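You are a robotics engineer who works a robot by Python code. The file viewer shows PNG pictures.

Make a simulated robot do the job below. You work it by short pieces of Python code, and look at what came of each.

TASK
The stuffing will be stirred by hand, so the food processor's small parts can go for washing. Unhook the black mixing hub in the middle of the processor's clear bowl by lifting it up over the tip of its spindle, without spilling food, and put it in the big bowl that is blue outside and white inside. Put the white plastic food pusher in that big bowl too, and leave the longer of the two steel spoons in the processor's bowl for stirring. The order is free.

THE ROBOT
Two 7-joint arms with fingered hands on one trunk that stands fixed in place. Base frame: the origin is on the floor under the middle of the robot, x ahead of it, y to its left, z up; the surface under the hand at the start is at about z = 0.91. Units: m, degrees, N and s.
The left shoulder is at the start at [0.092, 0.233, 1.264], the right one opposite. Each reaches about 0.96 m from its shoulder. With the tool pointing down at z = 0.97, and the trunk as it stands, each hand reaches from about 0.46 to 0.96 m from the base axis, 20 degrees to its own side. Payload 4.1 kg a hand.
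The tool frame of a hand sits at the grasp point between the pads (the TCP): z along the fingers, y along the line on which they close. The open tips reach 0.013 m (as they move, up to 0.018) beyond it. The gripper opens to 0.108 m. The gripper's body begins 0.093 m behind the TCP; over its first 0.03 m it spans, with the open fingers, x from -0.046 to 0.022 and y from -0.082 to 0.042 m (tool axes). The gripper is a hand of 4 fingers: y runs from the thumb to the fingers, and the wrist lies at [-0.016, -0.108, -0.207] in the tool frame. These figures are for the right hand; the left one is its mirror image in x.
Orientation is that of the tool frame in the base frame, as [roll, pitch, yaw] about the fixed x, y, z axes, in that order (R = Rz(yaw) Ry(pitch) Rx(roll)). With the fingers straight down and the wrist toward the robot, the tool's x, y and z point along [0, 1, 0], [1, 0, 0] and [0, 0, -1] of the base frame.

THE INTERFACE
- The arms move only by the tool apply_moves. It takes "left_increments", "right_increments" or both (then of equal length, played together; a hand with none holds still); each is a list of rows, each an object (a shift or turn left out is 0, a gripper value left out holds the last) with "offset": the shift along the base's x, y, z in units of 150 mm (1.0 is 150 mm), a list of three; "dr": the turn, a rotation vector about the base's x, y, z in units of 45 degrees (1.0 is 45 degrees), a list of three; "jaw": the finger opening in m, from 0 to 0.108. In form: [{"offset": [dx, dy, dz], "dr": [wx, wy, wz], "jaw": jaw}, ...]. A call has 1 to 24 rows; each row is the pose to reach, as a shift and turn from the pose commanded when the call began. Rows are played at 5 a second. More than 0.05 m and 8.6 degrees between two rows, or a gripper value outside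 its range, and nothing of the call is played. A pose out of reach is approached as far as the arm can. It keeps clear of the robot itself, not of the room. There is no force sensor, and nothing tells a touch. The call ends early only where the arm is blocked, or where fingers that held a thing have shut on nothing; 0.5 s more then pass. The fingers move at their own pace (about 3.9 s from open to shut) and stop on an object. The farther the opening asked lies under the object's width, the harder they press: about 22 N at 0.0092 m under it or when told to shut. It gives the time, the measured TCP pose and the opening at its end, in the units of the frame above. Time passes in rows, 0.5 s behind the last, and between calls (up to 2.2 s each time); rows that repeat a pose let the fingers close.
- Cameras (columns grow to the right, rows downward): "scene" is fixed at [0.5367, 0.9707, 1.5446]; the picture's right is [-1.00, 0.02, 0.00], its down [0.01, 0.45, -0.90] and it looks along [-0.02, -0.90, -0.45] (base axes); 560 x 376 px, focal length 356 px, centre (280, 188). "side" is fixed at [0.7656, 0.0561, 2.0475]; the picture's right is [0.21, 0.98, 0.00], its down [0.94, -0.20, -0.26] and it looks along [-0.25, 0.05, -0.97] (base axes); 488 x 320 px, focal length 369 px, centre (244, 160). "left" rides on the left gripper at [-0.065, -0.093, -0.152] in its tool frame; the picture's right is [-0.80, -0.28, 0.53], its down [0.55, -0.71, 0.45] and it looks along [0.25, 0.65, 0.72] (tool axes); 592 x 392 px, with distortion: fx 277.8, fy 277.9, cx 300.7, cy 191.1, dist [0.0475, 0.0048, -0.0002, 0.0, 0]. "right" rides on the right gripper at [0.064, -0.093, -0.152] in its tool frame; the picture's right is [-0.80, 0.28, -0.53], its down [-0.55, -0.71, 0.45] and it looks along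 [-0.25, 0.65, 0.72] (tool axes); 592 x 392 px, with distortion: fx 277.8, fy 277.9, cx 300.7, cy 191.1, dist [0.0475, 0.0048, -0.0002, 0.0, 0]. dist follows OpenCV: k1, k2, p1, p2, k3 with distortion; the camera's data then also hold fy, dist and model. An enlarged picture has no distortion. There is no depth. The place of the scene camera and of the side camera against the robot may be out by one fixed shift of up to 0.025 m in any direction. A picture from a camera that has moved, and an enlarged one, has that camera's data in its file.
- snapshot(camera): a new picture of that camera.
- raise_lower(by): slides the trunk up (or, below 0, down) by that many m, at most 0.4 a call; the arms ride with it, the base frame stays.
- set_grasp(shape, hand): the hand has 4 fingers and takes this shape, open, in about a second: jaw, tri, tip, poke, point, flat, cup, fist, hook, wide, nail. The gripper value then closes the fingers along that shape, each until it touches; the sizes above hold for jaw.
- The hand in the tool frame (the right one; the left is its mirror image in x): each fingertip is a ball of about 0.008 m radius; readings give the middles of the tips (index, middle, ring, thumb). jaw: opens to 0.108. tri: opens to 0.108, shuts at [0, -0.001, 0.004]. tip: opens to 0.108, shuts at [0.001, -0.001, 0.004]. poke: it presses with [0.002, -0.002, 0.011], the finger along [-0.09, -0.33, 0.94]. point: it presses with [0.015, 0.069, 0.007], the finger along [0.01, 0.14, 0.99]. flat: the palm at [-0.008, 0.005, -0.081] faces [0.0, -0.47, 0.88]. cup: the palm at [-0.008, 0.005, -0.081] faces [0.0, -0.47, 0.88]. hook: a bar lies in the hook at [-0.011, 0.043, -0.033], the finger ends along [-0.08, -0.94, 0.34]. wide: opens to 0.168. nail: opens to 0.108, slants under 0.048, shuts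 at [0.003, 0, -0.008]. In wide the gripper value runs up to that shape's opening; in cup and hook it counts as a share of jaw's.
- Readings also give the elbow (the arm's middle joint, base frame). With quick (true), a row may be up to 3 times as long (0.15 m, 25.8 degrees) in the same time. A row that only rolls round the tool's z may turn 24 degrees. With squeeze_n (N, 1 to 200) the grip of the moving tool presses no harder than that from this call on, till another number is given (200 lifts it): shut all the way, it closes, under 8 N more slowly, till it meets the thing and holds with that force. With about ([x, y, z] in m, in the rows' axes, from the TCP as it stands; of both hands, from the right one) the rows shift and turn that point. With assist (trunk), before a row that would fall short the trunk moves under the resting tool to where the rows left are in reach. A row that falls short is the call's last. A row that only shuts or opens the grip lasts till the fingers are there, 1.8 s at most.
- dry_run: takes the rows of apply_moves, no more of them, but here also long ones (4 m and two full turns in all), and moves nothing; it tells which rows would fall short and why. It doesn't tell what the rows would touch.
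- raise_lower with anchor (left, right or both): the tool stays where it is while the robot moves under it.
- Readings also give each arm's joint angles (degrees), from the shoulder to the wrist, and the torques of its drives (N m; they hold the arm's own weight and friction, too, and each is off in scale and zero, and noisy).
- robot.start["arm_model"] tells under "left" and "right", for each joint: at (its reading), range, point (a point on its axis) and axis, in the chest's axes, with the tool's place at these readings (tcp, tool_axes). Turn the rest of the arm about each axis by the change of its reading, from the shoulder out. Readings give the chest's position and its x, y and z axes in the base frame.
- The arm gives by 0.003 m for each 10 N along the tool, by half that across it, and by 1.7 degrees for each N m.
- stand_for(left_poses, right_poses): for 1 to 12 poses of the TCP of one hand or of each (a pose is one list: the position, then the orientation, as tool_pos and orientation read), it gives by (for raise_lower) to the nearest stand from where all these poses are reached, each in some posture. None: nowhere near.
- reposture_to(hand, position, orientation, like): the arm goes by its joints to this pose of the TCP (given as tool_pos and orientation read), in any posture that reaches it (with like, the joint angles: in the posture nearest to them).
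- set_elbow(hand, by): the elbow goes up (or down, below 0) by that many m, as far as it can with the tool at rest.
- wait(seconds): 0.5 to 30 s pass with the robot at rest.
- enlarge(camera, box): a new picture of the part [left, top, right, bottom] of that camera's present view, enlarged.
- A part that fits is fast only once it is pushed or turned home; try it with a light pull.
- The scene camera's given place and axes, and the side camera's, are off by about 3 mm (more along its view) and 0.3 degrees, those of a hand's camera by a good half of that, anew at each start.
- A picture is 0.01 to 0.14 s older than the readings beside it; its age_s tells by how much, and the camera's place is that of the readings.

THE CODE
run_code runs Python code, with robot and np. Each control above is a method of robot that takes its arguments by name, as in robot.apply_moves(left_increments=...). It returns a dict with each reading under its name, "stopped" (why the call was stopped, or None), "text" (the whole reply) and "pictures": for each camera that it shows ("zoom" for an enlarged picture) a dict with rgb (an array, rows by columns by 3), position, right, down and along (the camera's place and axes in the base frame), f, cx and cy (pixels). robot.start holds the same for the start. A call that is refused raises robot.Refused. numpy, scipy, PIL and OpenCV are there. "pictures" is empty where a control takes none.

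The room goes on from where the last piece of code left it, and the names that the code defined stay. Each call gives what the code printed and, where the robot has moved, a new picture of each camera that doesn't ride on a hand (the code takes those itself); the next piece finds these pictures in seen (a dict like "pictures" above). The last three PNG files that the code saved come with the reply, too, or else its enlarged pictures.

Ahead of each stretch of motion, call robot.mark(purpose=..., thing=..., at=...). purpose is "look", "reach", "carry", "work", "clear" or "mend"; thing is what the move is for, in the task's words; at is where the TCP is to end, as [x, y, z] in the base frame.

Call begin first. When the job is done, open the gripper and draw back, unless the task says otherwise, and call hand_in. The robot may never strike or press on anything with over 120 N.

Request:
begin()

```text
The code runs in /workdir/runs/start0.
time_s: 0.0
left_tool_pos: [0.4836, 0.3929, 1.4388]
left_orientation: [-179.9, 0.0, 89.9]
left_width: 0.1077
left_shape: jaw
left_fingertips: [[-0.0088, 0.0613, 0.0034], [0.0103, 0.0624, 0.0035], [0.0283, 0.0614, 0.0003], [0.0067, -0.0609, 0.0017]]
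left_joint angles: [84.8, 90.2, -22.6, 113.3, 100.7, -109.5, 48.2]
left_joint torques: [11.45, 3.36, 6.41, -3.2, -1.23, 0.45, 0.05]
left_elbow: [0.215, 0.5719, 1.3879]
right_tool_pos: [0.6361, -0.0706, 1.458]
right_orientation: [-179.9, 0.0, 89.9]
right_width: 0.108
right_shape: jaw
right_fingertips: [[0.0094, 0.0606, 0.0039], [-0.0091, 0.0621, 0.0047], [-0.028, 0.0621, 0.0002], [-0.0065, -0.0613, 0.0015]]
right_joint angles: [136.2, 50.3, -99.1, 65.7, -70.4, 81.2, -138.4]
right_joint torques: [21.34, 4.62, 5.12, -6.89, 0.54, -0.64, 0.07]
right_elbow: [0.3206, -0.3331, 1.5633]
trunk travel left (down, up): [-0.752, 0.188]
chest position: [0.0041, 0.0008, 1.2447]
chest axes: [[1.0, -0.0002, -0.0035], [0.0002, 1.0, -0.0013], [0.0035, 0.0013, 1.0]]
at 0 s; pictures: scene, side
```

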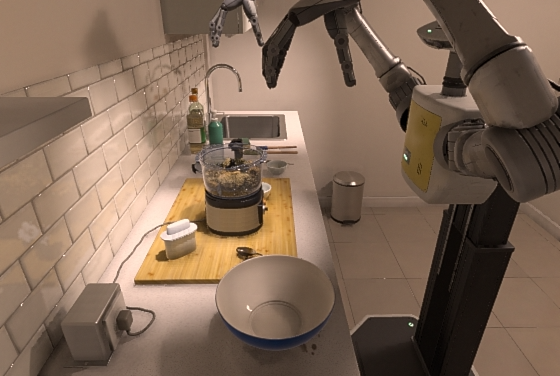

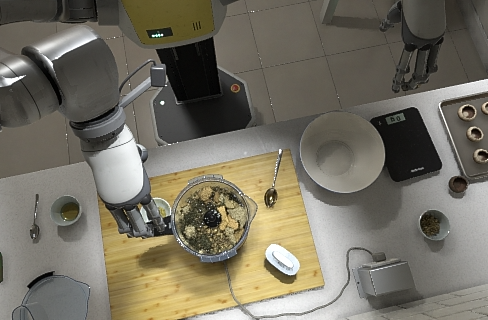

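```python
from PIL import Image
import pickle
print(robot.start.keys())
print(robot.start['arm_model'])
P={}
def sv(p,name):
    Image.fromarray(np.asarray(p['rgb']).astype(np.uint8)).save(name+'.png'); P[name]=p
    print(name,p['rgb'].shape,{k:(np.round(v,4).tolist() if not isinstance(v,str) else v) for k,v in p.items() if k!='rgb'})
def zoom(cam,box,name):
    r=robot.enlarge(camera=cam,box=box); sv(r['pictures']['zoom'],name)
def snap(cam,name):
    r=robot.snapshot(camera=cam); sv(r['pictures'][cam],name)
for k,p in robot.start['pictures'].items(): sv(p,k+'0')
zoom('side',[160,165,270,275],'a')
zoom('scene',[180,125,290,245],'b')
zoom('side',[240,135,340,295],'c')
```

```text
dict_keys(['stopped', 'text', 'time_s', 'left_tool_pos', 'left_orientation', 'left_width', 'left_shape', 'left_fingertips', 'left_joint angles', 'left_joint torques', 'left_elbow', 'right_tool_pos', 'right_orientation', 'right_width', 'right_shape', 'right_fingertips', 'right_joint angles', 'right_joint torques', 'right_elbow', 'trunk travel left (down, up)', 'chest position', 'chest axes', 'pictures', 'arm_model'])
{'left': {'at': [84.77, 90.21, -22.6, 113.27, 100.74, -109.52, 48.22], 'range': [[-66.0, 170.0], [-23.0, 147.0], [-147.0, 147.0], [2.0, 144.0], [-164.0, 164.0], [-115.0, 115.0], [-172.0, 172.0]], 'point': [[0.0656, 0.164, 0.0007], [0.0872, 0.2318, 0.0198], [0.1205, 0.3376, 0.0496], [0.2123, 0.5728, 0.1448], [0.2576, 0.5205, 0.2307], [0.3628, 0.4059, 0.4051], [0.3961, 0.406, 0.3614]], 'axis': [[0.001, -0.955, -0.2968], [0.0879, -0.2955, 0.9513], [-0.2898, -0.9213, -0.2594], [0.8461, -0.1199, -0.5194], [-0.2964, 0.7039, -0.6454], [-0.5929, -0.6655, -0.4534], [-0.6066, -0.0012, 0.795]], 'slides': [False, False, False, False, False, False, False], 'tcp': [0.4722, 0.39, 0.1988], 'tool_axes':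 [[0.0001, 1.0, 0.0016], [1.0, -0.0001, 0.006], [0.006, 0.0016, -1.0]]}, 'right': {'at': [136.25, 50.26, -99.07, 65.66, -70.39, 81.25, -138.43], 'range': [[-66.0, 170.0], [-23.0, 147.0], [-147.0, 147.0], [2.0, 144.0], [-164.0, 164.0], [-115.0, 115.0], [-172.0, 172.0]], 'point': [[0.0656, -0.1673, 0.0003], [0.0805, -0.2298, 0.0361], [0.1468, -0.2693, 0.1212], [0.3167, -0.3338, 0.3207], [0.3989, -0.2859, 0.3764], [0.5175, -0.0902, 0.4241], [0.5509, -0.0901, 0.3804]], 'axis': [[-0.001, -0.9557, 0.2943], [0.7247, -0.2035, -0.6584], [0.5769, -0.3434, 0.7411], [-0.6561, 0.3456, 0.6709], [0.681, 0.6542, 0.3291], [-0.5265, 0.7498, -0.4008], [0.6066, 0.001, -0.795]], 'slides': [False, False, False, False, False, False, False], 'tcp': [0.627, -0.0737, 0.2179], 'tool_axes': [[0.0013, 1.0, 0.0023], [1.0, -0.0013, 0.006], [0.006, 0.0023, -1.0]]}}
scene0 (376, 560, 3) {'position': [0.5367, 0.9707, 1.5446], 'right': [-0.9998, 0.0181, 0.0], 'down': [0.0081, 0.4451, -0.8954], 'along': [-0.0162, -0.8953, -0.4452], 'f': 356.4, 'cx': 280.0, 'cy': 188.0, 'age_s': 0.041}
right0 (392, 592, 3) {'position': [0.5442, -0.0049, 1.6115], 'right': [0.2824, -0.7973, 0.5334], 'down': [-0.7063, -0.5491, -0.4469], 'along': [0.6492, -0.2505, -0.7182], 'f': 277.8, 'cx': 300.7, 'cy': 191.1, 'fy': 277.9, 'dist': [0.0475, 0.0048, -0.0002, 0.0, 0.0], 'model': 'radial', 'age_s': 0.039}
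left0 (392, 592, 3) {'position': [0.3898, 0.33, 1.5906], 'right': [-0.2837, -0.7983, -0.5312], 'down': [-0.7055, 0.549, -0.4483], 'along': [0.6495, 0.2476, -0.7189], 'f': 277.8, 'cx': 300.7, 'cy': 191.1, 'fy': 277.9, 'dist': [0.0475, 0.0048, -0.0002, 0.0, 0.0], 'model': 'radial', 'age_s': 0.055}
side0 (320, 488, 3) {'position': [0.7656, 0.0561, 2.0475], 'right': [0.2114, 0.9774, 0.0], 'down': [0.9448, -0.2044, -0.256], 'along': [-0.2502, 0.0541, -0.9667], 'f': 368.7, 'cx': 244.0, 'cy': 160.0, 'age_s': 0.035}
a (320, 488, 3) {'position': [0.7656, 0.0561, 2.0475], 'right': [0.2114, 0.9774, 0.0], 'down': [0.9448, -0.2044, -0.256], 'along': [-0.2502, 0.0541, -0.9667], 'f': 1072.6, 'cx': 328.4, 'cy': -14.5, 'age_s': 0.035}
b (376, 560, 3) {'position': [0.5367, 0.9707, 1.5446], 'right': [-0.9998, 0.0181, 0.0], 'down': [0.0081, 0.4451, -0.8954], 'along': [-0.0162, -0.8953, -0.4452], 'f': 1116.6, 'cx': 421.0, 'cy': 197.4, 'age_s': 0.041}
c (320, 488, 3) {'position': [0.7656, 0.0561, 2.0475], 'right': [0.2114, 0.9774, 0.0], 'down': [0.9448, -0.2044, -0.256], 'along': [-0.2502, 0.0541, -0.9667], 'f': 737.4, 'cx': 152.0, 'cy': 50.0, 'age_s': 0.035}
at 0 s; pictures: a.png, b.png, c.png
```

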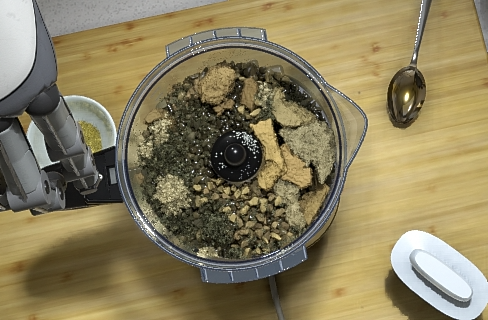

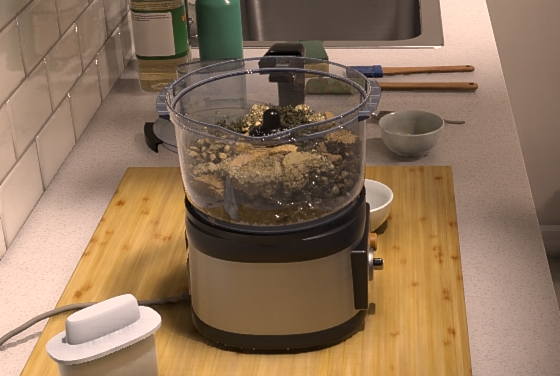

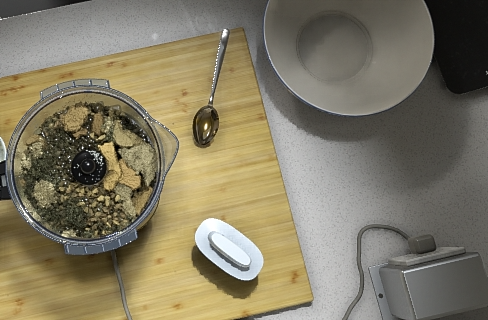

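```python
zoom('side',[186,201,236,234],'a2')
zoom('scene',[212,148,252,175],'b2')
snap('right','r0')
```

```text
a2 (320, 488, 3) {'position': [0.7656, 0.0561, 2.0475], 'right': [0.2114, 0.9774, 0.0], 'down': [0.9448, -0.2044, -0.256], 'along': [-0.2502, 0.0541, -0.9667], 'f': 3575.5, 'cx': 564.0, 'cy': -397.6, 'age_s': 0.035}
b2 (376, 560, 3) {'position': [0.5367, 0.9707, 1.5446], 'right': [-0.9998, 0.0181, 0.0], 'down': [0.0081, 0.4451, -0.8954], 'along': [-0.0162, -0.8953, -0.4452], 'f': 4962.9, 'cx': 948.4, 'cy': 557.0, 'age_s': 0.041}
r0 (392, 592, 3) {'position': [0.5442, -0.0049, 1.6115], 'right': [0.2824, -0.7973, 0.5334], 'down': [-0.7063, -0.5491, -0.4469], 'along': [0.6492, -0.2505, -0.7182], 'f': 277.8, 'cx': 300.7, 'cy': 191.1, 'fy': 277.9, 'dist': [0.0475, 0.0048, -0.0002, 0.0, 0.0], 'model': 'radial', 'age_s': 0.039}
at 0 s; pictures: a2.png, b2.png, r0.png
```

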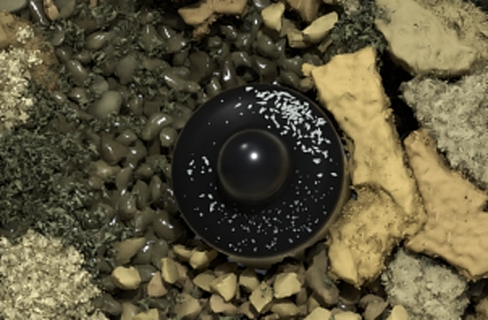

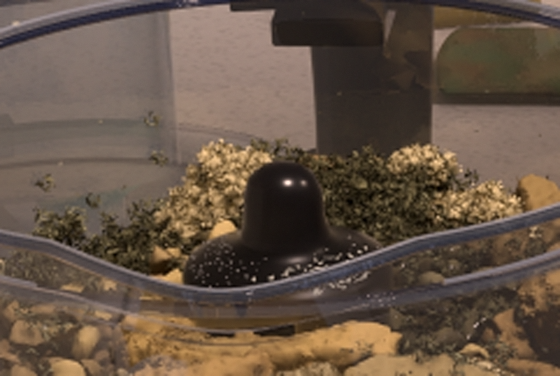

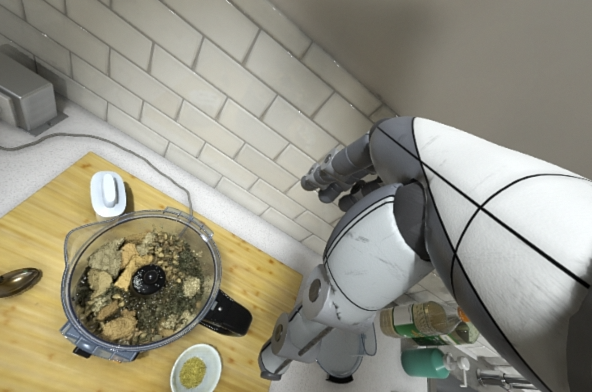

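```python
zoom('scene',[150,210,222,265],'b3')
zoom('side',[0,180,100,250],'a3')
snap('left','l0')
```

```text
b3 (376, 560, 3) {'position': [0.5367, 0.9707, 1.5446], 'right': [-0.9998, 0.0181, 0.0], 'down': [0.0081, 0.4451, -0.8954], 'along': [-0.0162, -0.8953, -0.4452], 'f': 2436.3, 'cx': 922.6, 'cy': -150.4, 'age_s': 0.041}
a3 (320, 488, 3) {'position': [0.7656, 0.0561, 2.0475], 'right': [0.2114, 0.9774, 0.0], 'down': [0.9448, -0.2044, -0.256], 'along': [-0.2502, 0.0541, -0.9667], 'f': 1685.6, 'cx': 1115.4, 'cy': -91.4, 'age_s': 0.035}
l0 (392, 592, 3) {'position': [0.3898, 0.33, 1.5906], 'right': [-0.2837, -0.7983, -0.5312], 'down': [-0.7055, 0.549, -0.4483], 'along': [0.6495, 0.2476, -0.7189], 'f': 277.8, 'cx': 300.7, 'cy': 191.1, 'fy': 277.9, 'dist': [0.0475, 0.0048, -0.0002, 0.0, 0.0], 'model': 'radial', 'age_s': 0.055}
at 0 s; pictures: b3.png, a3.png, l0.png
```

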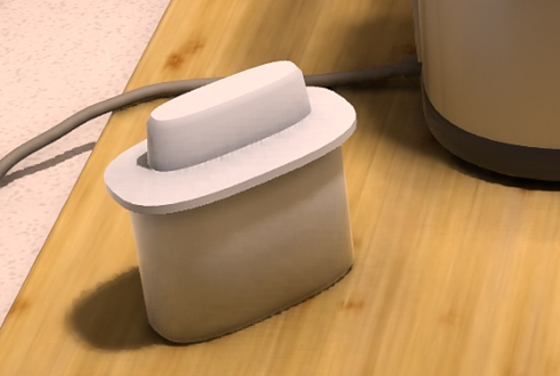

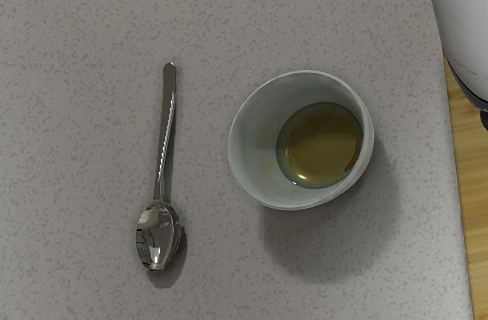

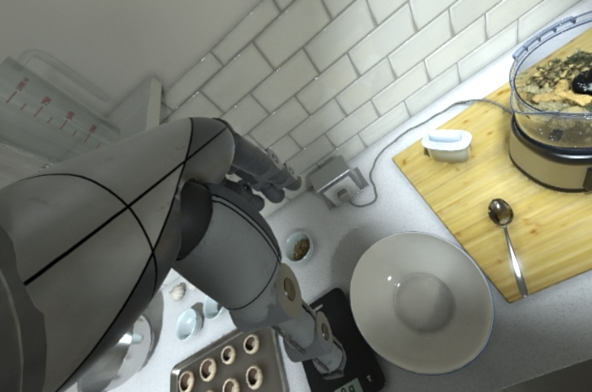

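```python
import cv2
def ray(name,u,v):
    p=P[name]
    if 'dist' in p and p['dist'] is not None and np.any(p['dist']):
        K=np.array([[p['f'],0,p['cx']],[0,p.get('fy',p['f']),p['cy']],[0,0,1]])
        x,y=cv2.undistortPoints(np.array([[[u,v]]],float),K,np.array(p['dist'],float))[0,0]
    else:
        x=(u-p['cx'])/p['f']; y=(v-p['cy'])/p.get('fy',p['f'])
    d=np.array(p['along'])+x*np.array(p['right'])+y*np.array(p['down'])
    return np.array(p['position'],float)+p.get('shift',0),d/np.linalg.norm(d)
def tri(*obs):
    A=np.zeros((3,3));b=np.zeros(3);rs=[]
    for o in obs:
        c,d=ray(*o);M=np.eye(3)-np.outer(d,d);A+=M;b+=M@c;rs.append((c,M))
    X=np.linalg.solve(A,b)
    return np.round(X,4),[round(float(np.linalg.norm(M@(X-c))),4) for c,M in rs]
def onz(name,u,v,z):
    c,d=ray(name,u,v);return np.round(c+d*(z-c[2])/d[2],4)
def proj(name,X):
    p=P[name];d=np.array(X)-np.array(p['position'])-p.get('shift',0)
    x=d@np.array(p['right'])/(d@np.array(p['along']));y=d@np.array(p['down'])/(d@np.array(p['along']))
    if 'dist' in p and p['dist'] is not None:
        k=p['dist'];r2=x*x+y*y;s=1+k[0]*r2+k[1]*r2*r2;x,y=x*s,y*s
    return np.array([p['cx']+p['f']*x,p['cy']+p.get('fy',p['f'])*y]).T
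zoom('right',[115,255,185,302],'r1')
zoom('right',[55,160,160,230],'r2')
zoom('right',[30,195,280,375],'r3')
```

```text
r1 (393, 592, 3) {'position': [0.5442, -0.0049, 1.6115], 'right': [0.2824, -0.7973, 0.5334], 'down': [-0.7063, -0.5491, -0.4469], 'along': [0.6492, -0.2505, -0.7182], 'f': 2333.7, 'cx': 1536.4, 'cy': -524.6, 'age_s': 0.039}
r2 (393, 592, 3) {'position': [0.5442, -0.0049, 1.6115], 'right': [0.2824, -0.7973, 0.5334], 'down': [-0.7063, -0.5491, -0.4469], 'along': [0.6492, -0.2505, -0.7182], 'f': 1577.6, 'cx': 1363.0, 'cy': 174.2, 'age_s': 0.039}
r3 (393, 592, 3) {'position': [0.5442, -0.0049, 1.6115], 'right': [0.2824, -0.7973, 0.5334], 'down': [-0.7063, -0.5491, -0.4469], 'along': [0.6492, -0.2505, -0.7182], 'f': 618.6, 'cx': 606.9, 'cy': -8.5, 'age_s': 0.039}
at 0 s; pictures: r1.png, r2.png, r3.png
```

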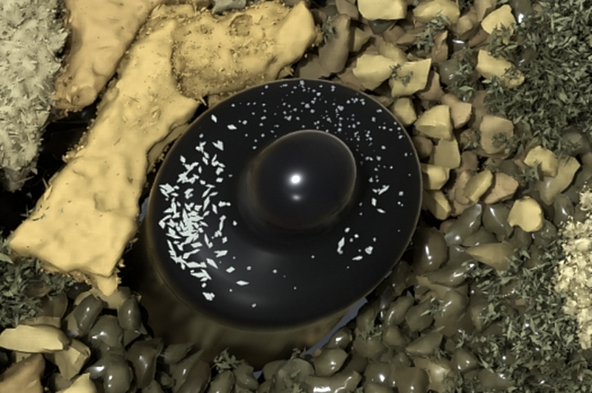

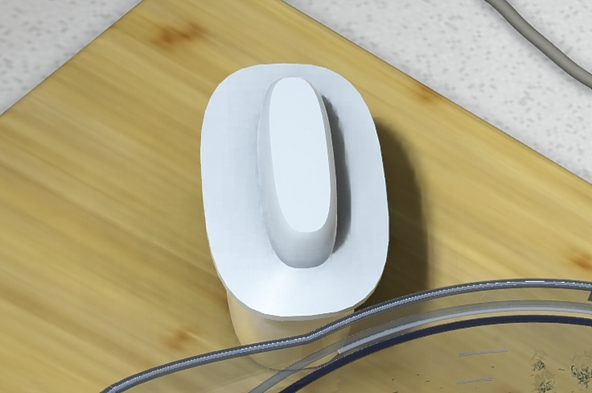

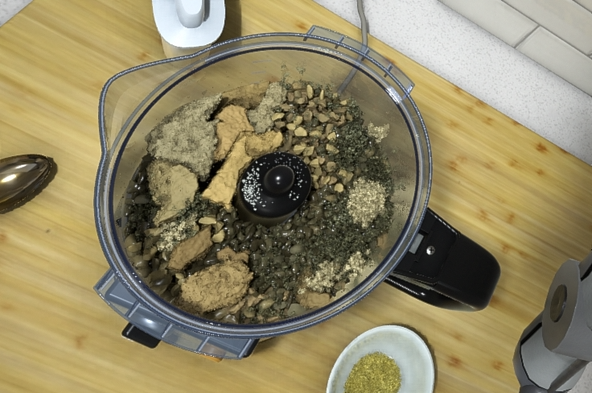

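```python
zoom('left',[522,55,592,105],'l1')
zoom('left',[410,120,485,170],'l2')
zoom('left',[440,190,592,305],'l3')
```

```text
l1 (393, 592, 3) {'position': [0.3898, 0.33, 1.5906], 'right': [-0.2837, -0.7983, -0.5312], 'down': [-0.7055, 0.549, -0.4483], 'along': [0.6495, 0.2476, -0.7189], 'f': 2215.3, 'cx': -1650.3, 'cy': 1041.3, 'age_s': 0.055}
l2 (393, 592, 3) {'position': [0.3898, 0.33, 1.5906], 'right': [-0.2837, -0.7983, -0.5312], 'down': [-0.7055, 0.549, -0.4483], 'along': [0.6495, 0.2476, -0.7189], 'f': 2193.8, 'cx': -843.5, 'cy': 555.3, 'age_s': 0.055}
l3 (393, 592, 3) {'position': [0.3898, 0.33, 1.5906], 'right': [-0.2837, -0.7983, -0.5312], 'down': [-0.7055, 0.549, -0.4483], 'along': [0.6495, 0.2476, -0.7189], 'f': 967.6, 'cx': -424.1, 'cy': 3.5, 'age_s': 0.055}
at 0 s; pictures: l1.png, l2.png, l3.png
```

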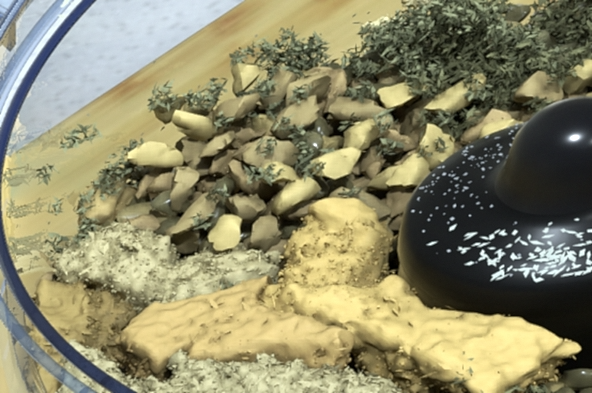

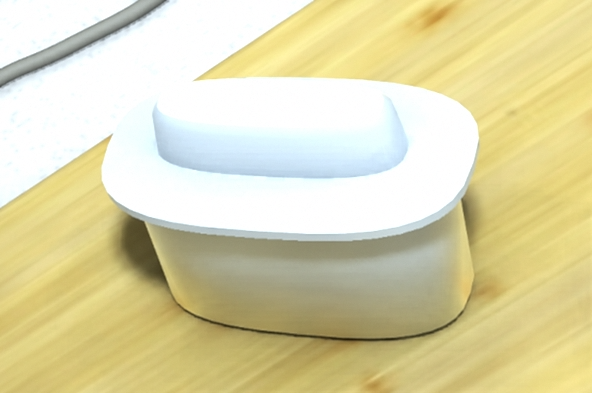

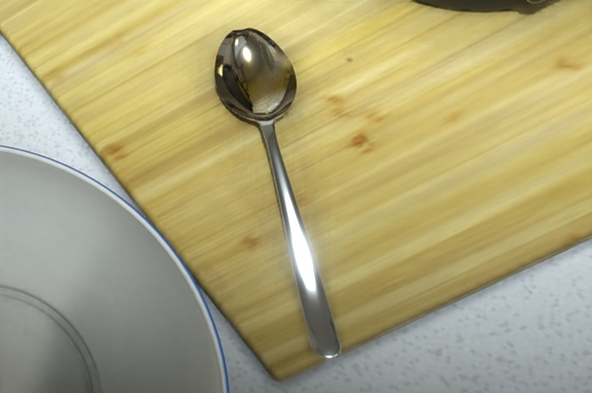

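```python
print('corner hands',tri(('r0',90,152),('l0',392,159)),'fixed',tri(('c',312,300),('scene0',134,281)))
print('knot hands',tri(('r2',178,35),('l2',434,15)))
print('pusher hands',tri(('r2',301,154),('l2',272,103)),'fixed',tri(('a',442,274),('b3',225,91)))
print('hub top', tri(('r1',308,167),('l1',590,125)),'fixed',tri(('a2',252,163),('b2',283,180)))
zoom('side',[255,235,335,295],'a4')
zoom('scene',[125,215,305,300],'b4')
zoom('scene',[190,135,280,215],'b5')
```

```text
corner hands (array([0.9006, 0.2686, 0.9161]), [0.0006, 0.0006]) fixed (array([0.8898, 0.2646, 0.9354]), [0.0018, 0.0018])
knot hands (array([0.7395, 0.1587, 1.1391]), [0.0221, 0.0221])
pusher hands (array([0.803 , 0.1572, 1.0204]), [0.0006, 0.0006]) fixed (array([0.7927, 0.1566, 1.0372]), [0.0015, 0.0015])
hub top (array([ 0.666 , -0.0022,  1.1386]), [0.0001, 0.0001]) fixed (array([ 6.5860e-01, -1.0000e-04,  1.1516e+00]), [0.0003, 0.0003])
a4 (320, 488, 3) {'position': [0.7656, 0.0561, 2.0475], 'right': [0.2114, 0.9774, 0.0], 'down': [0.9448, -0.2044, -0.256], 'along': [-0.2502, 0.0541, -0.9667], 'f': 1966.5, 'cx': -28.0, 'cy': -400.0, 'age_s': 0.035}
b4 (376, 560, 3) {'position': [0.5367, 0.9707, 1.5446], 'right': [-0.9998, 0.0181, 0.0], 'down': [0.0081, 0.4451, -0.8954], 'along': [-0.0162, -0.8953, -0.4452], 'f': 1108.7, 'cx': 482.2, 'cy': -28.2, 'age_s': 0.041}
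b5 (376, 560, 3) {'position': [0.5367, 0.9707, 1.5446], 'right': [-0.9998, 0.0181, 0.0], 'down': [0.0081, 0.4451, -0.8954], 'along': [-0.0162, -0.8953, -0.4452], 'f': 1675.0, 'cx': 491.5, 'cy': 249.1, 'age_s': 0.041}
at 0 s; pictures: a4.png, b4.png, b5.png
```

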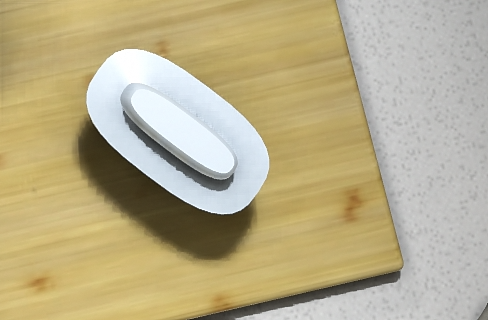

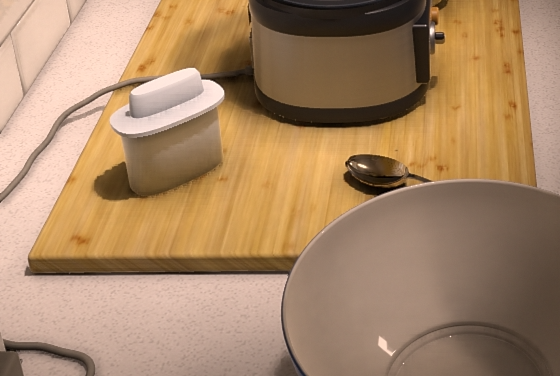

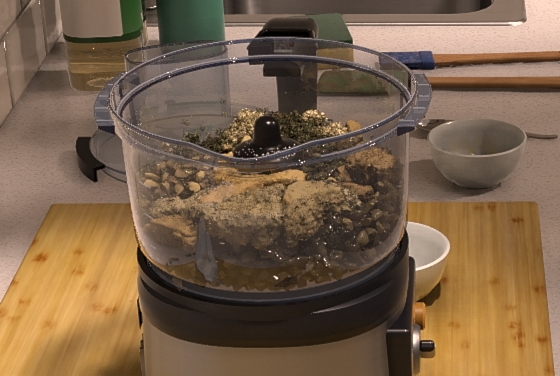

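```python
zoom('right',[0,135,180,255],'r4')
zoom('left',[380,80,560,200],'l4')
zoom('side',[180,215,335,317],'a5')
```

```text
r4 (393, 592, 3) {'position': [0.5442, -0.0049, 1.6115], 'right': [0.2824, -0.7973, 0.5334], 'down': [-0.7063, -0.5491, -0.4469], 'along': [0.6492, -0.2505, -0.7182], 'f': 919.5, 'cx': 965.0, 'cy': 183.4, 'age_s': 0.039}
l4 (393, 592, 3) {'position': [0.3898, 0.33, 1.5906], 'right': [-0.2837, -0.7983, -0.5312], 'down': [-0.7055, 0.549, -0.4483], 'along': [0.6495, 0.2476, -0.7189], 'f': 919.5, 'cx': -246.0, 'cy': 363.1, 'age_s': 0.055}
a5 (320, 488, 3) {'position': [0.7656, 0.0561, 2.0475], 'right': [0.2114, 0.9774, 0.0], 'down': [0.9448, -0.2044, -0.256], 'along': [-0.2502, 0.0541, -0.9667], 'f': 1156.8, 'cx': 201.6, 'cy': -172.5, 'age_s': 0.035}
at 0 s; pictures: r4.png, l4.png, a5.png
```

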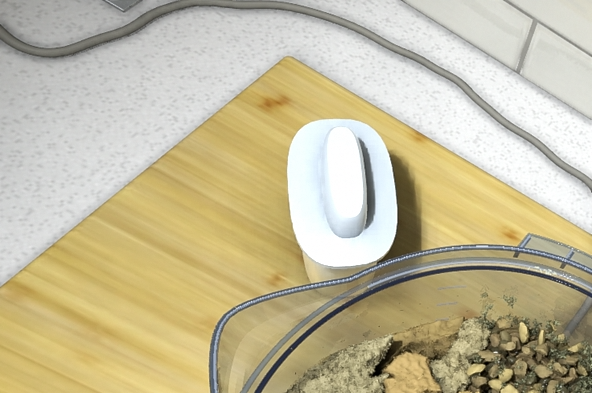

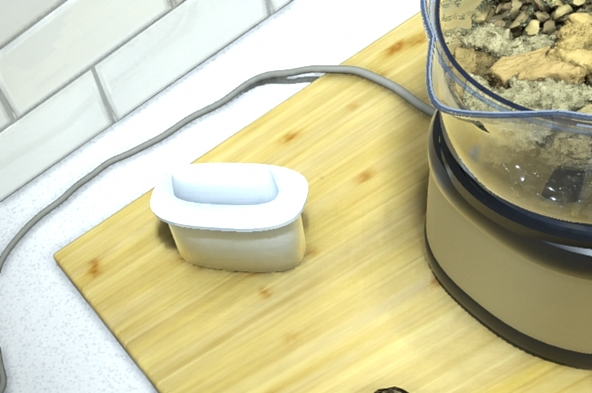

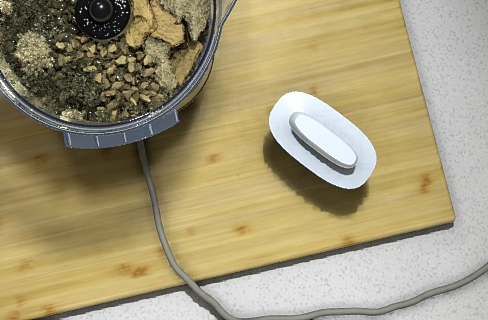

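```python
zoom('right',[0,255,130,392],'r5')
zoom('side',[225,142,325,214],'a6')
zoom('scene',[226,236,276,269],'b6')
```

```text
r5 (393, 592, 3) {'position': [0.5442, -0.0049, 1.6115], 'right': [0.2824, -0.7973, 0.5334], 'down': [-0.7063, -0.5491, -0.4469], 'along': [0.6492, -0.2505, -0.7182], 'f': 824.4, 'cx': 879.6, 'cy': -179.4, 'age_s': 0.039}
a6 (320, 488, 3) {'position': [0.7656, 0.0561, 2.0475], 'right': [0.2114, 0.9774, 0.0], 'down': [0.9448, -0.2044, -0.256], 'along': [-0.2502, 0.0541, -0.9667], 'f': 1638.8, 'cx': 106.2, 'cy': 80.0, 'age_s': 0.035}
b6 (376, 560, 3) {'position': [0.5367, 0.9707, 1.5446], 'right': [-0.9998, 0.0181, 0.0], 'down': [0.0081, 0.4451, -0.8954], 'along': [-0.0162, -0.8953, -0.4452], 'f': 3991.4, 'cx': 604.8, 'cy': -534.4, 'age_s': 0.041}
at 0 s; pictures: r5.png, a6.png, b6.png
```

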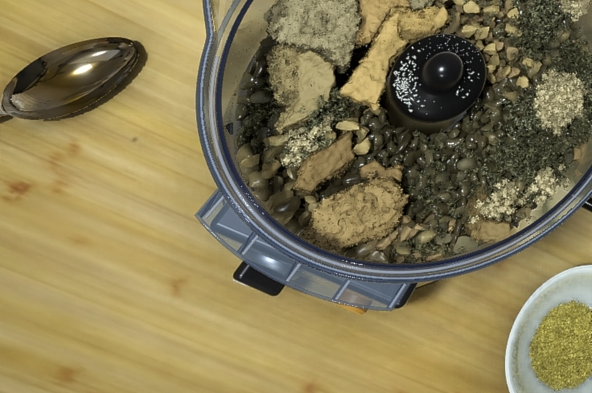

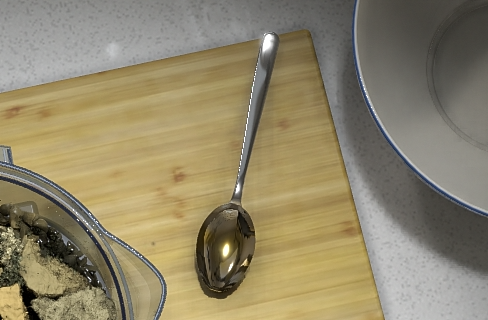

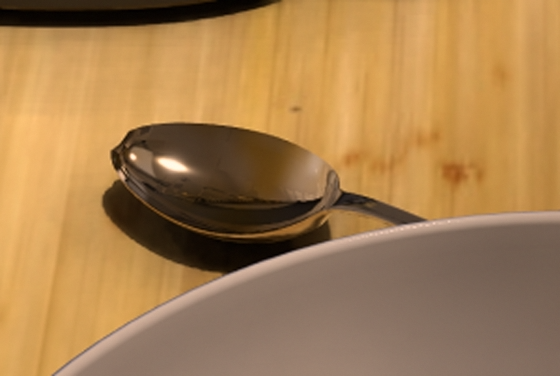

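```python
from scipy.optimize import least_squares
from scipy.spatial.transform import Rotation as Rot
feats=[
 [('r5',134,139),('l3',349,60),('a6',153,243),('b6',296,109)],
 [('r5',18,187),('l3',360,141),('a6',179,176),('b6',455,173)],
 [('r4',273,102),('l4',94,267),('a4',352,204),('b4',78,243)],
 [('r4',289,56),('l4',54,256),('a4',403,267),('b4',28,259)],
 [('r2',181,340),('l4',265,293),('a4',162,47)],
 [('r4',419,137),('a4',221,301)],
 [('l4',290,137),('a5',241,230)],
 [('l4',365,176),('a5',213,158)],
 [('l3',279,380),('a6',308,30)],
 [('r1',305,175),('a2',252,164),('b2',283,199)],
 [('r2',301,154),('l2',272,103),('a4',183,131),('b3',225,91)],
]
camof=lambda n:{'r':0,'l':1,'a':2,'b':3}[n[0]]
X0=np.array([tri(*f)[0] for f in feats])
def res(x):
    sh=x[:3];cs=x[3:27].reshape(4,6);X=x[27:].reshape(-1,3);r=list(sh/0.015)
    for i in range(4):
        s=0.55 if i<2 else 1
        r+=list(cs[i,:3]/(0.003*s))+list(cs[i,3:]/(np.radians(0.3)*s))
    for f,Xi in zip(feats,X):
        for o in f:
            c,d=ray(*o);i=camof(o[0]);c=c+cs[i,:3]+(sh if i>=2 else 0);d=Rot.from_rotvec(cs[i,3:]).apply(d)
            r+=list(np.cross(d,Xi-c)/0.0008)
    return np.array(r)
s=least_squares(res,np.r_[np.zeros(27),X0.ravel()])
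sh=s.x[:3];cs=s.x[3:27].reshape(4,6)
print(s.cost,sh.round(4));print(cs[:,:3].round(4),np.degrees(cs[:,3:]).round(2));print(s.x[27:].reshape(-1,3).round(4))
```

```text
7.1385447529496036 [ 0.0046  0.     -0.0058]
[[ 0.0001  0.0008 -0.0006]
 [-0.0002 -0.0008  0.0006]
 [ 0.0003 -0.0005  0.0003]
 [-0.0001  0.0005 -0.0005]] [[ 0.07 -0.03  0.05]
 [-0.12 -0.01 -0.1 ]
 [-0.   -0.13 -0.03]
 [ 0.08  0.2   0.11]]
[[ 0.6048  0.1248  0.9312]
 [ 0.5633  0.1527  0.9314]
 [ 0.8599  0.2477  0.9298]
 [ 0.896   0.2658  0.9274]
 [ 0.7571  0.1663  0.9305]
 [ 0.8922  0.1656  0.9307]
 [ 0.8633  0.0727  0.9299]
 [ 0.7963  0.0613  0.9315]
 [ 0.478   0.266   0.9237]
 [ 0.6646 -0.0012  1.1382]
 [ 0.7994  0.1567  1.0275]]
at 0 s; pictures: none, as the robot has not moved
```

```python
def axes(p): return np.array([p['right'],p['down'],p['along']],float).T
corr={}
for i,n in enumerate(['r0','l0','a','b']):
    A=axes(P[n]);corr[i]=(A.T@(cs[i,:3]+(sh if i>=2 else 0)),A.T@cs[i,3:])
def camof(n):
    if n.startswith('scene'):return 3
    if n.startswith('side'):return 2
    return {'r':0,'l':1,'a':2,'b':3}[n[0]]
def campose(name):
    p=P[name];A=axes(p);t,w=corr[camof(name)]
    return np.array(p['position'],float)+A@t, A@Rot.from_rotvec(w).as_matrix()
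def ray(name,u,v):
    p=P[name];c,A=campose(name)
    if p.get('dist') is not None:
        K=np.array([[p['f'],0,p['cx']],[0,p.get('fy',p['f']),p['cy']],[0,0,1]])
        x,y=cv2.undistortPoints(np.array([[[u,v]]],float),K,np.array(p['dist'],float))[0,0]
    else:
        x=(u-p['cx'])/p['f']; y=(v-p['cy'])/p.get('fy',p['f'])
    d=A@np.array([x,y,1]);return c,d/np.linalg.norm(d)
def proj(name,X):
    p=P[name];c,A=campose(name);d=(np.atleast_2d(X)-c)@A
    x=d[:,0]/d[:,2];y=d[:,1]/d[:,2]
    if p.get('dist') is not None:
        k=p['dist'];r2=x*x+y*y;s=1+k[0]*r2+k[1]*r2*r2;x,y=x*s,y*s
    return np.c_[p['cx']+p['f']*x,p['cy']+p.get('fy',p['f'])*y]
def circ(c,r,n=72):
    t=np.linspace(0,2*np.pi,n);return np.array(c)+np.c_[r*np.cos(t),r*np.sin(t),0*t]
def over(name,curves,out=None,sc=2):
    im=cv2.resize(np.asarray(P[name]['rgb']).astype(np.uint8),None,fx=sc,fy=sc,interpolation=cv2.INTER_CUBIC)
    cols=[(255,0,0),(0,255,0),(0,128,255),(255,0,255),(255,255,0),(0,255,255)]
    for i,C in enumerate(curves):
        uv=proj(name,C)*sc
        if len(uv)==1: cv2.circle(im,tuple(uv[0].astype(int).tolist()),3,cols[i%6],1)
        else: cv2.polylines(im,[uv.round().astype(np.int32)],False,cols[i%6],1,cv2.LINE_AA)
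    Image.fromarray(im).save((out or 'o_'+name)+'.png')
def fitcirc(obs,x0):
    def r(x):
        o=[]
        for n,pts in obs.items():
            for u,v in pts:
                c,d=ray(n,u,v);C=circ(x[:3],x[3],1500);dd=np.linalg.norm(np.cross(C-c,d),axis=1).min()
                X=c+d*(x[2]-c[2])/d[2];o.append(dd*np.sign(np.linalg.norm(X[:2]-x[:2])-x[3]))
        return np.array(o)
    s=least_squares(r,x0,diff_step=1e-3);return s.x.round(4),s.fun.round(4)
print('rim',fitcirc({'b5':[(109,100),(417,88),(270,38),(150,149),(350,144)],'a':[(116,150),(230,37),(230,268)],'r3':[(433,170),(290,32),(94,200),(240,338)]},[0.665,0,1.17,0.095]))
print('hub disc',fitcirc({'a2':[(172,170),(345,175),(260,84),(258,258)],'r1':[(421,170),(305,78),(152,220),(260,331)],'b2':[(183,275)]},[0.665,0,1.115,0.023]))
print('big',fitcirc({'side0':[(300,152),(385,152),(342,111),(342,193)],'l0':[(351,290),(494,310),(415,231),(430,373)],'scene0':[(215,297),(335,297),(275,255),(275,340)]},[0.5,0.38,1.02,0.12]))
print('spoon end',tri(('l3',328,357),('a6',272,33)))
print('spoon neck',tri(('l3',266,123),('a6',236,203),('b6',340,197),('r5',5,116)))
print('spoon tip',tri(('l3',241,29),('a6',217,292),('b6',116,152),('r5',135,43)))
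print('small spoon',onz('a3',171,62,0.915),onz('a3',154,270,0.92))
print('pusher top ends',tri(('a4',133,93),('r2',309,232),('b3',293,64)),tri(('a4',232,170),('r2',291,77),('b3',155,118)))
for n,pts in {'a4':[(192,119),(172,142)],'r2':[(271,157),(330,150)]}.items():
    print([onz(n,*p,1.0275) for p in pts])
print('flange',tri(('a4',104,63),('r2',305,316),('b3',345,97)),tri(('a4',255,198),('r2',284,64),('b3',113,196)))
```

```text
rim (array([ 6.6460e-01, -6.0000e-04,  1.1607e+00,  9.5600e-02]), array([-0.0009, -0.0009,  0.0033,  0.0033,  0.0007,  0.0001, -0.0005,
       -0.0033,  0.0017,  0.001 , -0.0004, -0.    ]))
hub disc (array([ 0.6645, -0.0013,  1.1202,  0.0223]), array([-0.0004,  0.0001, -0.0001, -0.0003,  0.0002,  0.0002, -0.0004,
        0.0007,  0.0001]))
big (array([0.5401, 0.3984, 1.0106, 0.1238]), array([-0.0008,  0.0006,  0.0011,  0.0001, -0.0017,  0.0005, -0.0001,
       -0.0012,  0.001 ,  0.0005, -0.0003,  0.0001]))
spoon end (array([0.4769, 0.2397, 0.9307]), [0.0001, 0.0001])
spoon neck (array([0.5908, 0.1833, 0.9454]), [0.002, 0.0021, 0.0015, 0.0032])
spoon tip (array([0.6476, 0.1586, 0.9433]), [0.0008, 0.0005, 0.0003, 0.0007])
small spoon [ 0.4512 -0.527   0.915 ] [ 0.588  -0.5452  0.92  ]
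pusher top ends (array([0.7768, 0.137 , 1.0278]), [0.0001, 0.0002, 0.0001]) (array([0.822 , 0.1765, 1.028 ]), [0.0011, 0.0004, 0.001])
[array([0.7952, 0.1629, 1.0275]), array([0.8038, 0.1506, 1.0275])]
[array([0.7934, 0.1625, 1.0275]), array([0.806 , 0.1509, 1.0275])]
flange (array([0.7599, 0.1261, 1.0051]), [0.0018, 0.0018, 0.0007]) (array([0.8386, 0.1888, 1.0006]), [0.002, 0.0016, 0.001])
at 0 s; pictures: none, as the robot has not moved
```

```python
zoom('scene',[200,160,264,203],'b7')
zoom('scene',[221,153,245,169],'b8')
zoom('left',[505,85,592,160],'l5')
```

```text
b7 (376, 560, 3) {'position': [0.5367, 0.9707, 1.5446], 'right': [-0.9998, 0.0181, 0.0], 'down': [0.0081, 0.4451, -0.8954], 'along': [-0.0162, -0.8953, -0.4452], 'f': 3116.2, 'cx': 699.7, 'cy': 244.8, 'age_s': 0.041}
b8 (376, 560, 3) {'position': [0.5367, 0.9707, 1.5446], 'right': [-0.9998, 0.0181, 0.0], 'down': [0.0081, 0.4451, -0.8954], 'along': [-0.0162, -0.8953, -0.4452], 'f': 5702.0, 'cx': 1032.0, 'cy': 620.0, 'age_s': 0.041}
l5 (393, 592, 3) {'position': [0.3898, 0.33, 1.5906], 'right': [-0.2837, -0.7983, -0.5312], 'down': [-0.7055, 0.549, -0.4483], 'along': [0.6495, 0.2476, -0.7189], 'f': 1490.7, 'cx': -977.2, 'cy': 550.6, 'age_s': 0.055}
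at 0 s; pictures: b7.png, b8.png, l5.png
```

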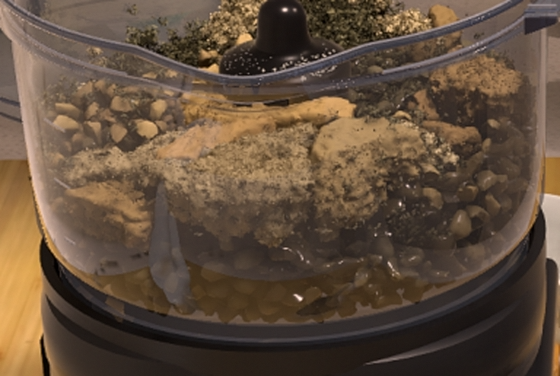

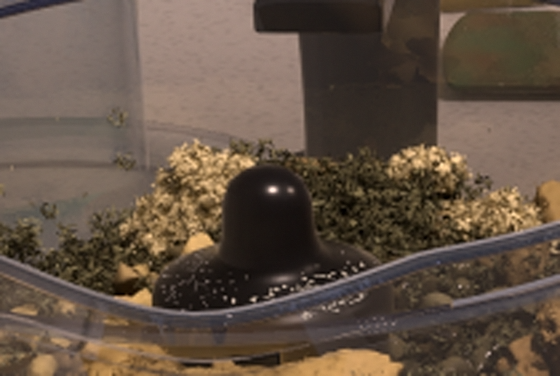

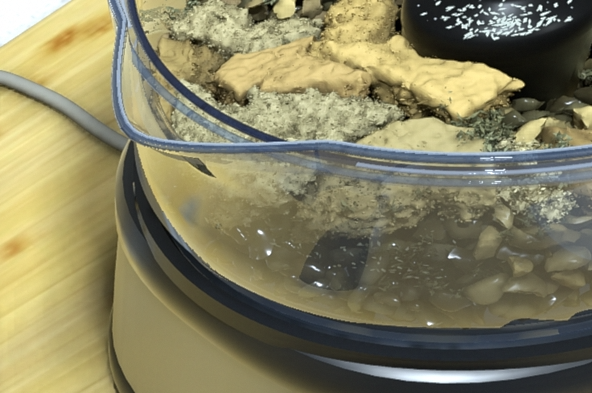

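```python
print('bread tip',tri(('a2',305,68),('r1',108,295),('l1',580,349)))
print('bread corner',tri(('a2',372,46),('r1',10,243)))
print('nut',tri(('a2',260,298),('r1',410,78)),tri(('a2',126,277),('r1',526,213)))
zoom('left',[335,222,515,382],'l6')
zoom('side',[278,107,408,197],'a7')
zoom('scene',[200,250,350,355],'b9')
```

```text
bread tip (array([0.6399, 0.0152, 1.1133]), [0.0004, 0.0007, 0.0004])
bread corner (array([0.639 , 0.0335, 1.1172]), [0.0002, 0.0002])
nut (array([ 0.6954, -0.007 ,  1.1132]), [0.0002, 0.0002]) (array([ 0.6831, -0.0395,  1.1139]), [0.0002, 0.0002])
l6 (393, 592, 3) {'position': [0.3898, 0.33, 1.5906], 'right': [-0.2837, -0.7983, -0.5312], 'down': [-0.7055, 0.549, -0.4483], 'along': [0.6495, 0.2476, -0.7189], 'f': 696.6, 'cx': -7.3, 'cy': -75.5, 'age_s': 0.055}
a7 (320, 488, 3) {'position': [0.7656, 0.0561, 2.0475], 'right': [0.2114, 0.9774, 0.0], 'down': [0.9448, -0.2044, -0.256], 'along': [-0.2502, 0.0541, -0.9667], 'f': 1311.0, 'cx': -108.0, 'cy': 188.4, 'age_s': 0.035}
b9 (376, 560, 3) {'position': [0.5367, 0.9707, 1.5446], 'right': [-0.9998, 0.0181, 0.0], 'down': [0.0081, 0.4451, -0.8954], 'along': [-0.0162, -0.8953, -0.4452], 'f': 1276.2, 'cx': 297.9, 'cy': -222.0, 'age_s': 0.041}
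at 0 s; pictures: l6.png, a7.png, b9.png
```

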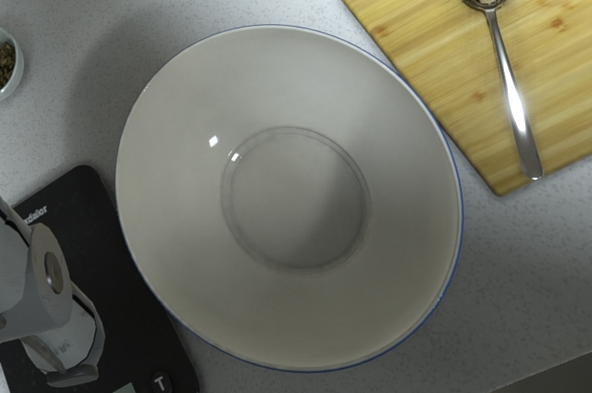

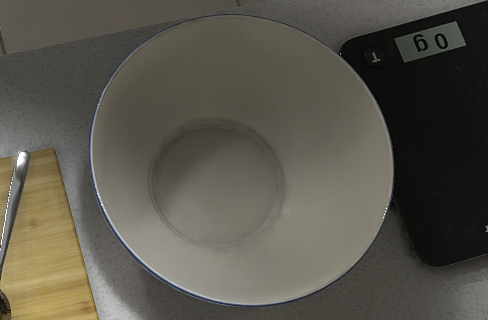

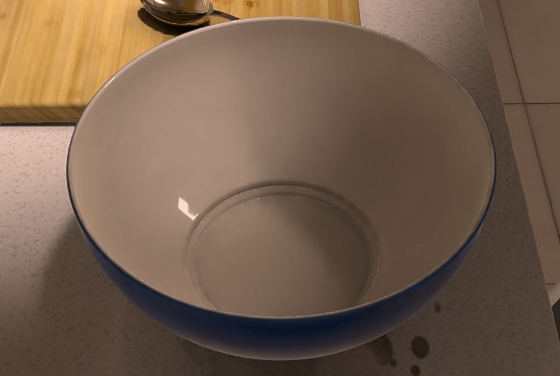

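```python
print('rim',fitcirc({'l6':[(116,180),(464,215),(275,25),(312,372)],'a7':[(89,150),(394,170),(230,14),(252,306)],'b9':[(67,170),(496,170),(285,17)]},[0.54,0.398,1.01,0.124]))
print('floor in',fitcirc({'l6':[(231,190),(362,205),(290,134),(303,266)],'a7':[(153,180),(280,188),(212,125),(220,248)],'b9':[(194,258),(372,258),(283,194)]},[0.54,0.398,0.92,0.055]))
print('floor out',fitcirc({'l6':[(222,190),(370,205),(290,127)],'a7':[(147,180),(286,188),(212,118)],'b9':[(186,255),(381,255),(283,183)]},[0.54,0.398,0.92,0.06]))
print('pusher base',onz('l2',350,339,0.930),onz('l2',200,318,0.930),onz('l2',460,315,0.93),onz('b3',180,343,0.93),onz('b3',345,277,0.93))
print('counter',tri(('b4',30,273),('a4',403,269)))
zoom('left',[465,218,570,302],'l7')
zoom('side',[245,146,309,192],'a8')
zoom('right',[95,240,205,315],'r6')
```

```text
rim (array([0.5392, 0.3986, 1.0103, 0.1243]), array([-0.0005,  0.0003, -0.0009,  0.0002,  0.0002,  0.0005, -0.0002,
        0.0002,  0.0003, -0.0002,  0.0005]))
floor in (array([0.54  , 0.3989, 0.9199, 0.0547]), array([-0.0029, -0.0014, -0.0012, -0.0016,  0.0003,  0.0025,  0.0006,
        0.0026, -0.0007,  0.0015,  0.0006]))
floor out (array([0.5388, 0.3989, 0.9247, 0.0599]), array([-0.001 , -0.0008, -0.0004,  0.001 ,  0.0015, -0.0007, -0.0001,
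        0.0003,  0.0004]))
pusher base [0.7772 0.1618 0.93  ] [0.813  0.1898 0.93  ] [0.7643 0.1346 0.93  ] [0.8214 0.1883 0.93  ] [0.7644 0.1455 0.93  ]
counter (array([0.8974, 0.2676, 0.9148]), [0.0016, 0.0016])
l7 (393, 592, 3) {'position': [0.3898, 0.33, 1.5906], 'right': [-0.2837, -0.7983, -0.5312], 'down': [-0.7055, 0.549, -0.4483], 'along': [0.6495, 0.2476, -0.7189], 'f': 1321.9, 'cx': -698.8, 'cy': -122.8, 'age_s': 0.055}
a8 (320, 488, 3) {'position': [0.7656, 0.0561, 2.0475], 'right': [0.2114, 0.9774, 0.0], 'down': [0.9448, -0.2044, -0.256], 'along': [-0.2502, 0.0541, -0.9667], 'f': 2565.0, 'cx': 14.4, 'cy': 97.4, 'age_s': 0.035}
r6 (393, 592, 3) {'position': [0.5442, -0.0049, 1.6115], 'right': [0.2824, -0.7973, 0.5334], 'down': [-0.7063, -0.5491, -0.4469], 'along': [0.6492, -0.2505, -0.7182], 'f': 1464.9, 'cx': 1072.3, 'cy': -251.1, 'age_s': 0.039}
at 0 s; pictures: l7.png, a8.png, r6.png
```

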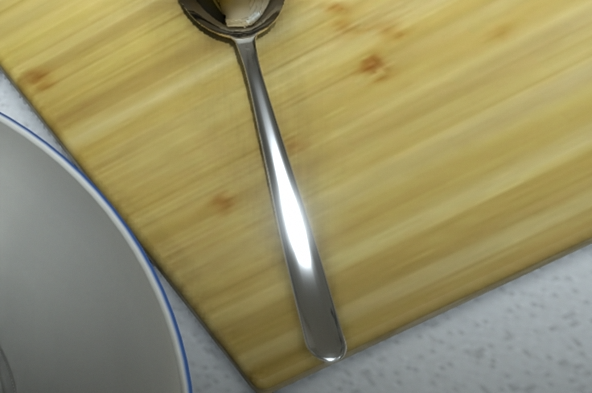

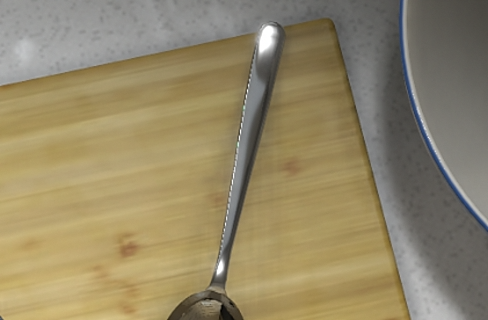

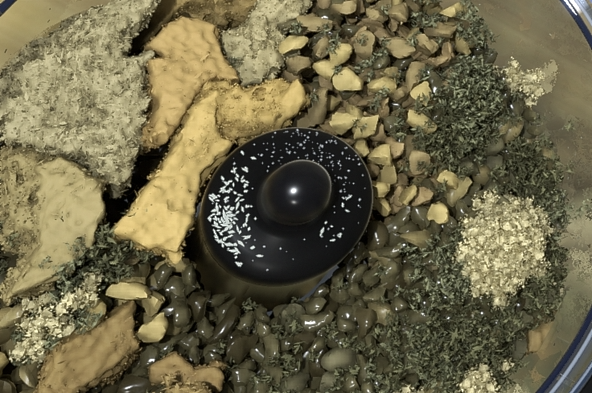

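```python
H=np.array([0.6646,-0.0012])
over('b8',[circ([*H,1.138],0.0082),circ([*H,1.128],0.0092),circ([*H,1.124],0.0165),circ([*H,1.119],0.0223),np.array([[*H,1.145]])])
over('l1',[circ([*H,1.138],0.0082),circ([*H,1.128],0.0092),circ([*H,1.124],0.0165),circ([*H,1.119],0.0223),np.array([[*H,1.145]])])
S=dict(robot.start)
def Rdown(a):  # tool y (thumb->fingers) at heading a, z down
    a=np.radians(a);y=np.array([np.cos(a),np.sin(a),0]);z=np.array([0,0,-1.]);return Rot.from_matrix(np.c_[np.cross(y,z),y,z])
def rpy(R): return R.as_euler('xyz',degrees=True)
def meas(h): return np.array(S[h+'_tool_pos']),Rot.from_euler('xyz',S[h+'_orientation'],degrees=True)
CMD={h:meas(h) for h in('left','right')}
def rows(h,poses):
    p0,R0=CMD[h];out=[]
    for q in poses:
        d={'offset':((np.array(q[0])-p0)/0.15).tolist(),'dr':(np.degrees((q[1]*R0.inv()).as_rotvec())/45).tolist()}
        if len(q)>2 and q[2] is not None:d['jaw']=float(q[2])
        out.append(d)
    return out
def dry(h,poses):
    r=robot.dry_run(**{h+'_increments':rows(h,poses)});print(r['text']);return r
PU=np.array([0.7994,0.1567])
dry('left',[([*PU,1.10],Rdown(-49)),([*PU,1.02],Rdown(-49)),([*PU,1.14],Rdown(-49)),([0.56,0.40,1.14],Rdown(-30)),([0.56,0.40,1.01],Rdown(-30)),([0.56,0.40,1.1],Rdown(-30)),([0.45,0.62,1.25],Rdown(0))])
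for a in (0,25):
    dry('right',[([*H,1.2],Rdown(a)),([*H,1.136],Rdown(a)),([*H,1.29],Rdown(a)),([0.54,0.30,1.18],Rdown(60)),([0.54,0.37,1.01],Rdown(60)),([0.54,0.37,1.08],Rdown(60)),([0.54,0.21,1.05],Rdown(64)),([0.54,0.21,0.93],Rdown(64))])
```

```text
every row is in reach
left fingertips at the last pose, as now bent (base frame): [[0.508, 0.611, 1.247], [0.509, 0.63, 1.247], [0.509, 0.648, 1.251], [0.386, 0.626, 1.249]]
every row is in reach
right fingertips at the last pose, as now bent (base frame): [[0.558, 0.268, 0.927], [0.576, 0.261, 0.927], [0.592, 0.253, 0.931], [0.519, 0.151, 0.929]]
every row is in reach
right fingertips at the last pose, as now bent (base frame): [[0.558, 0.268, 0.927], [0.576, 0.261, 0.927], [0.592, 0.253, 0.931], [0.519, 0.151, 0.929]]
at 0 s; pictures: scene, side, o_b8.png, o_l1.png
```

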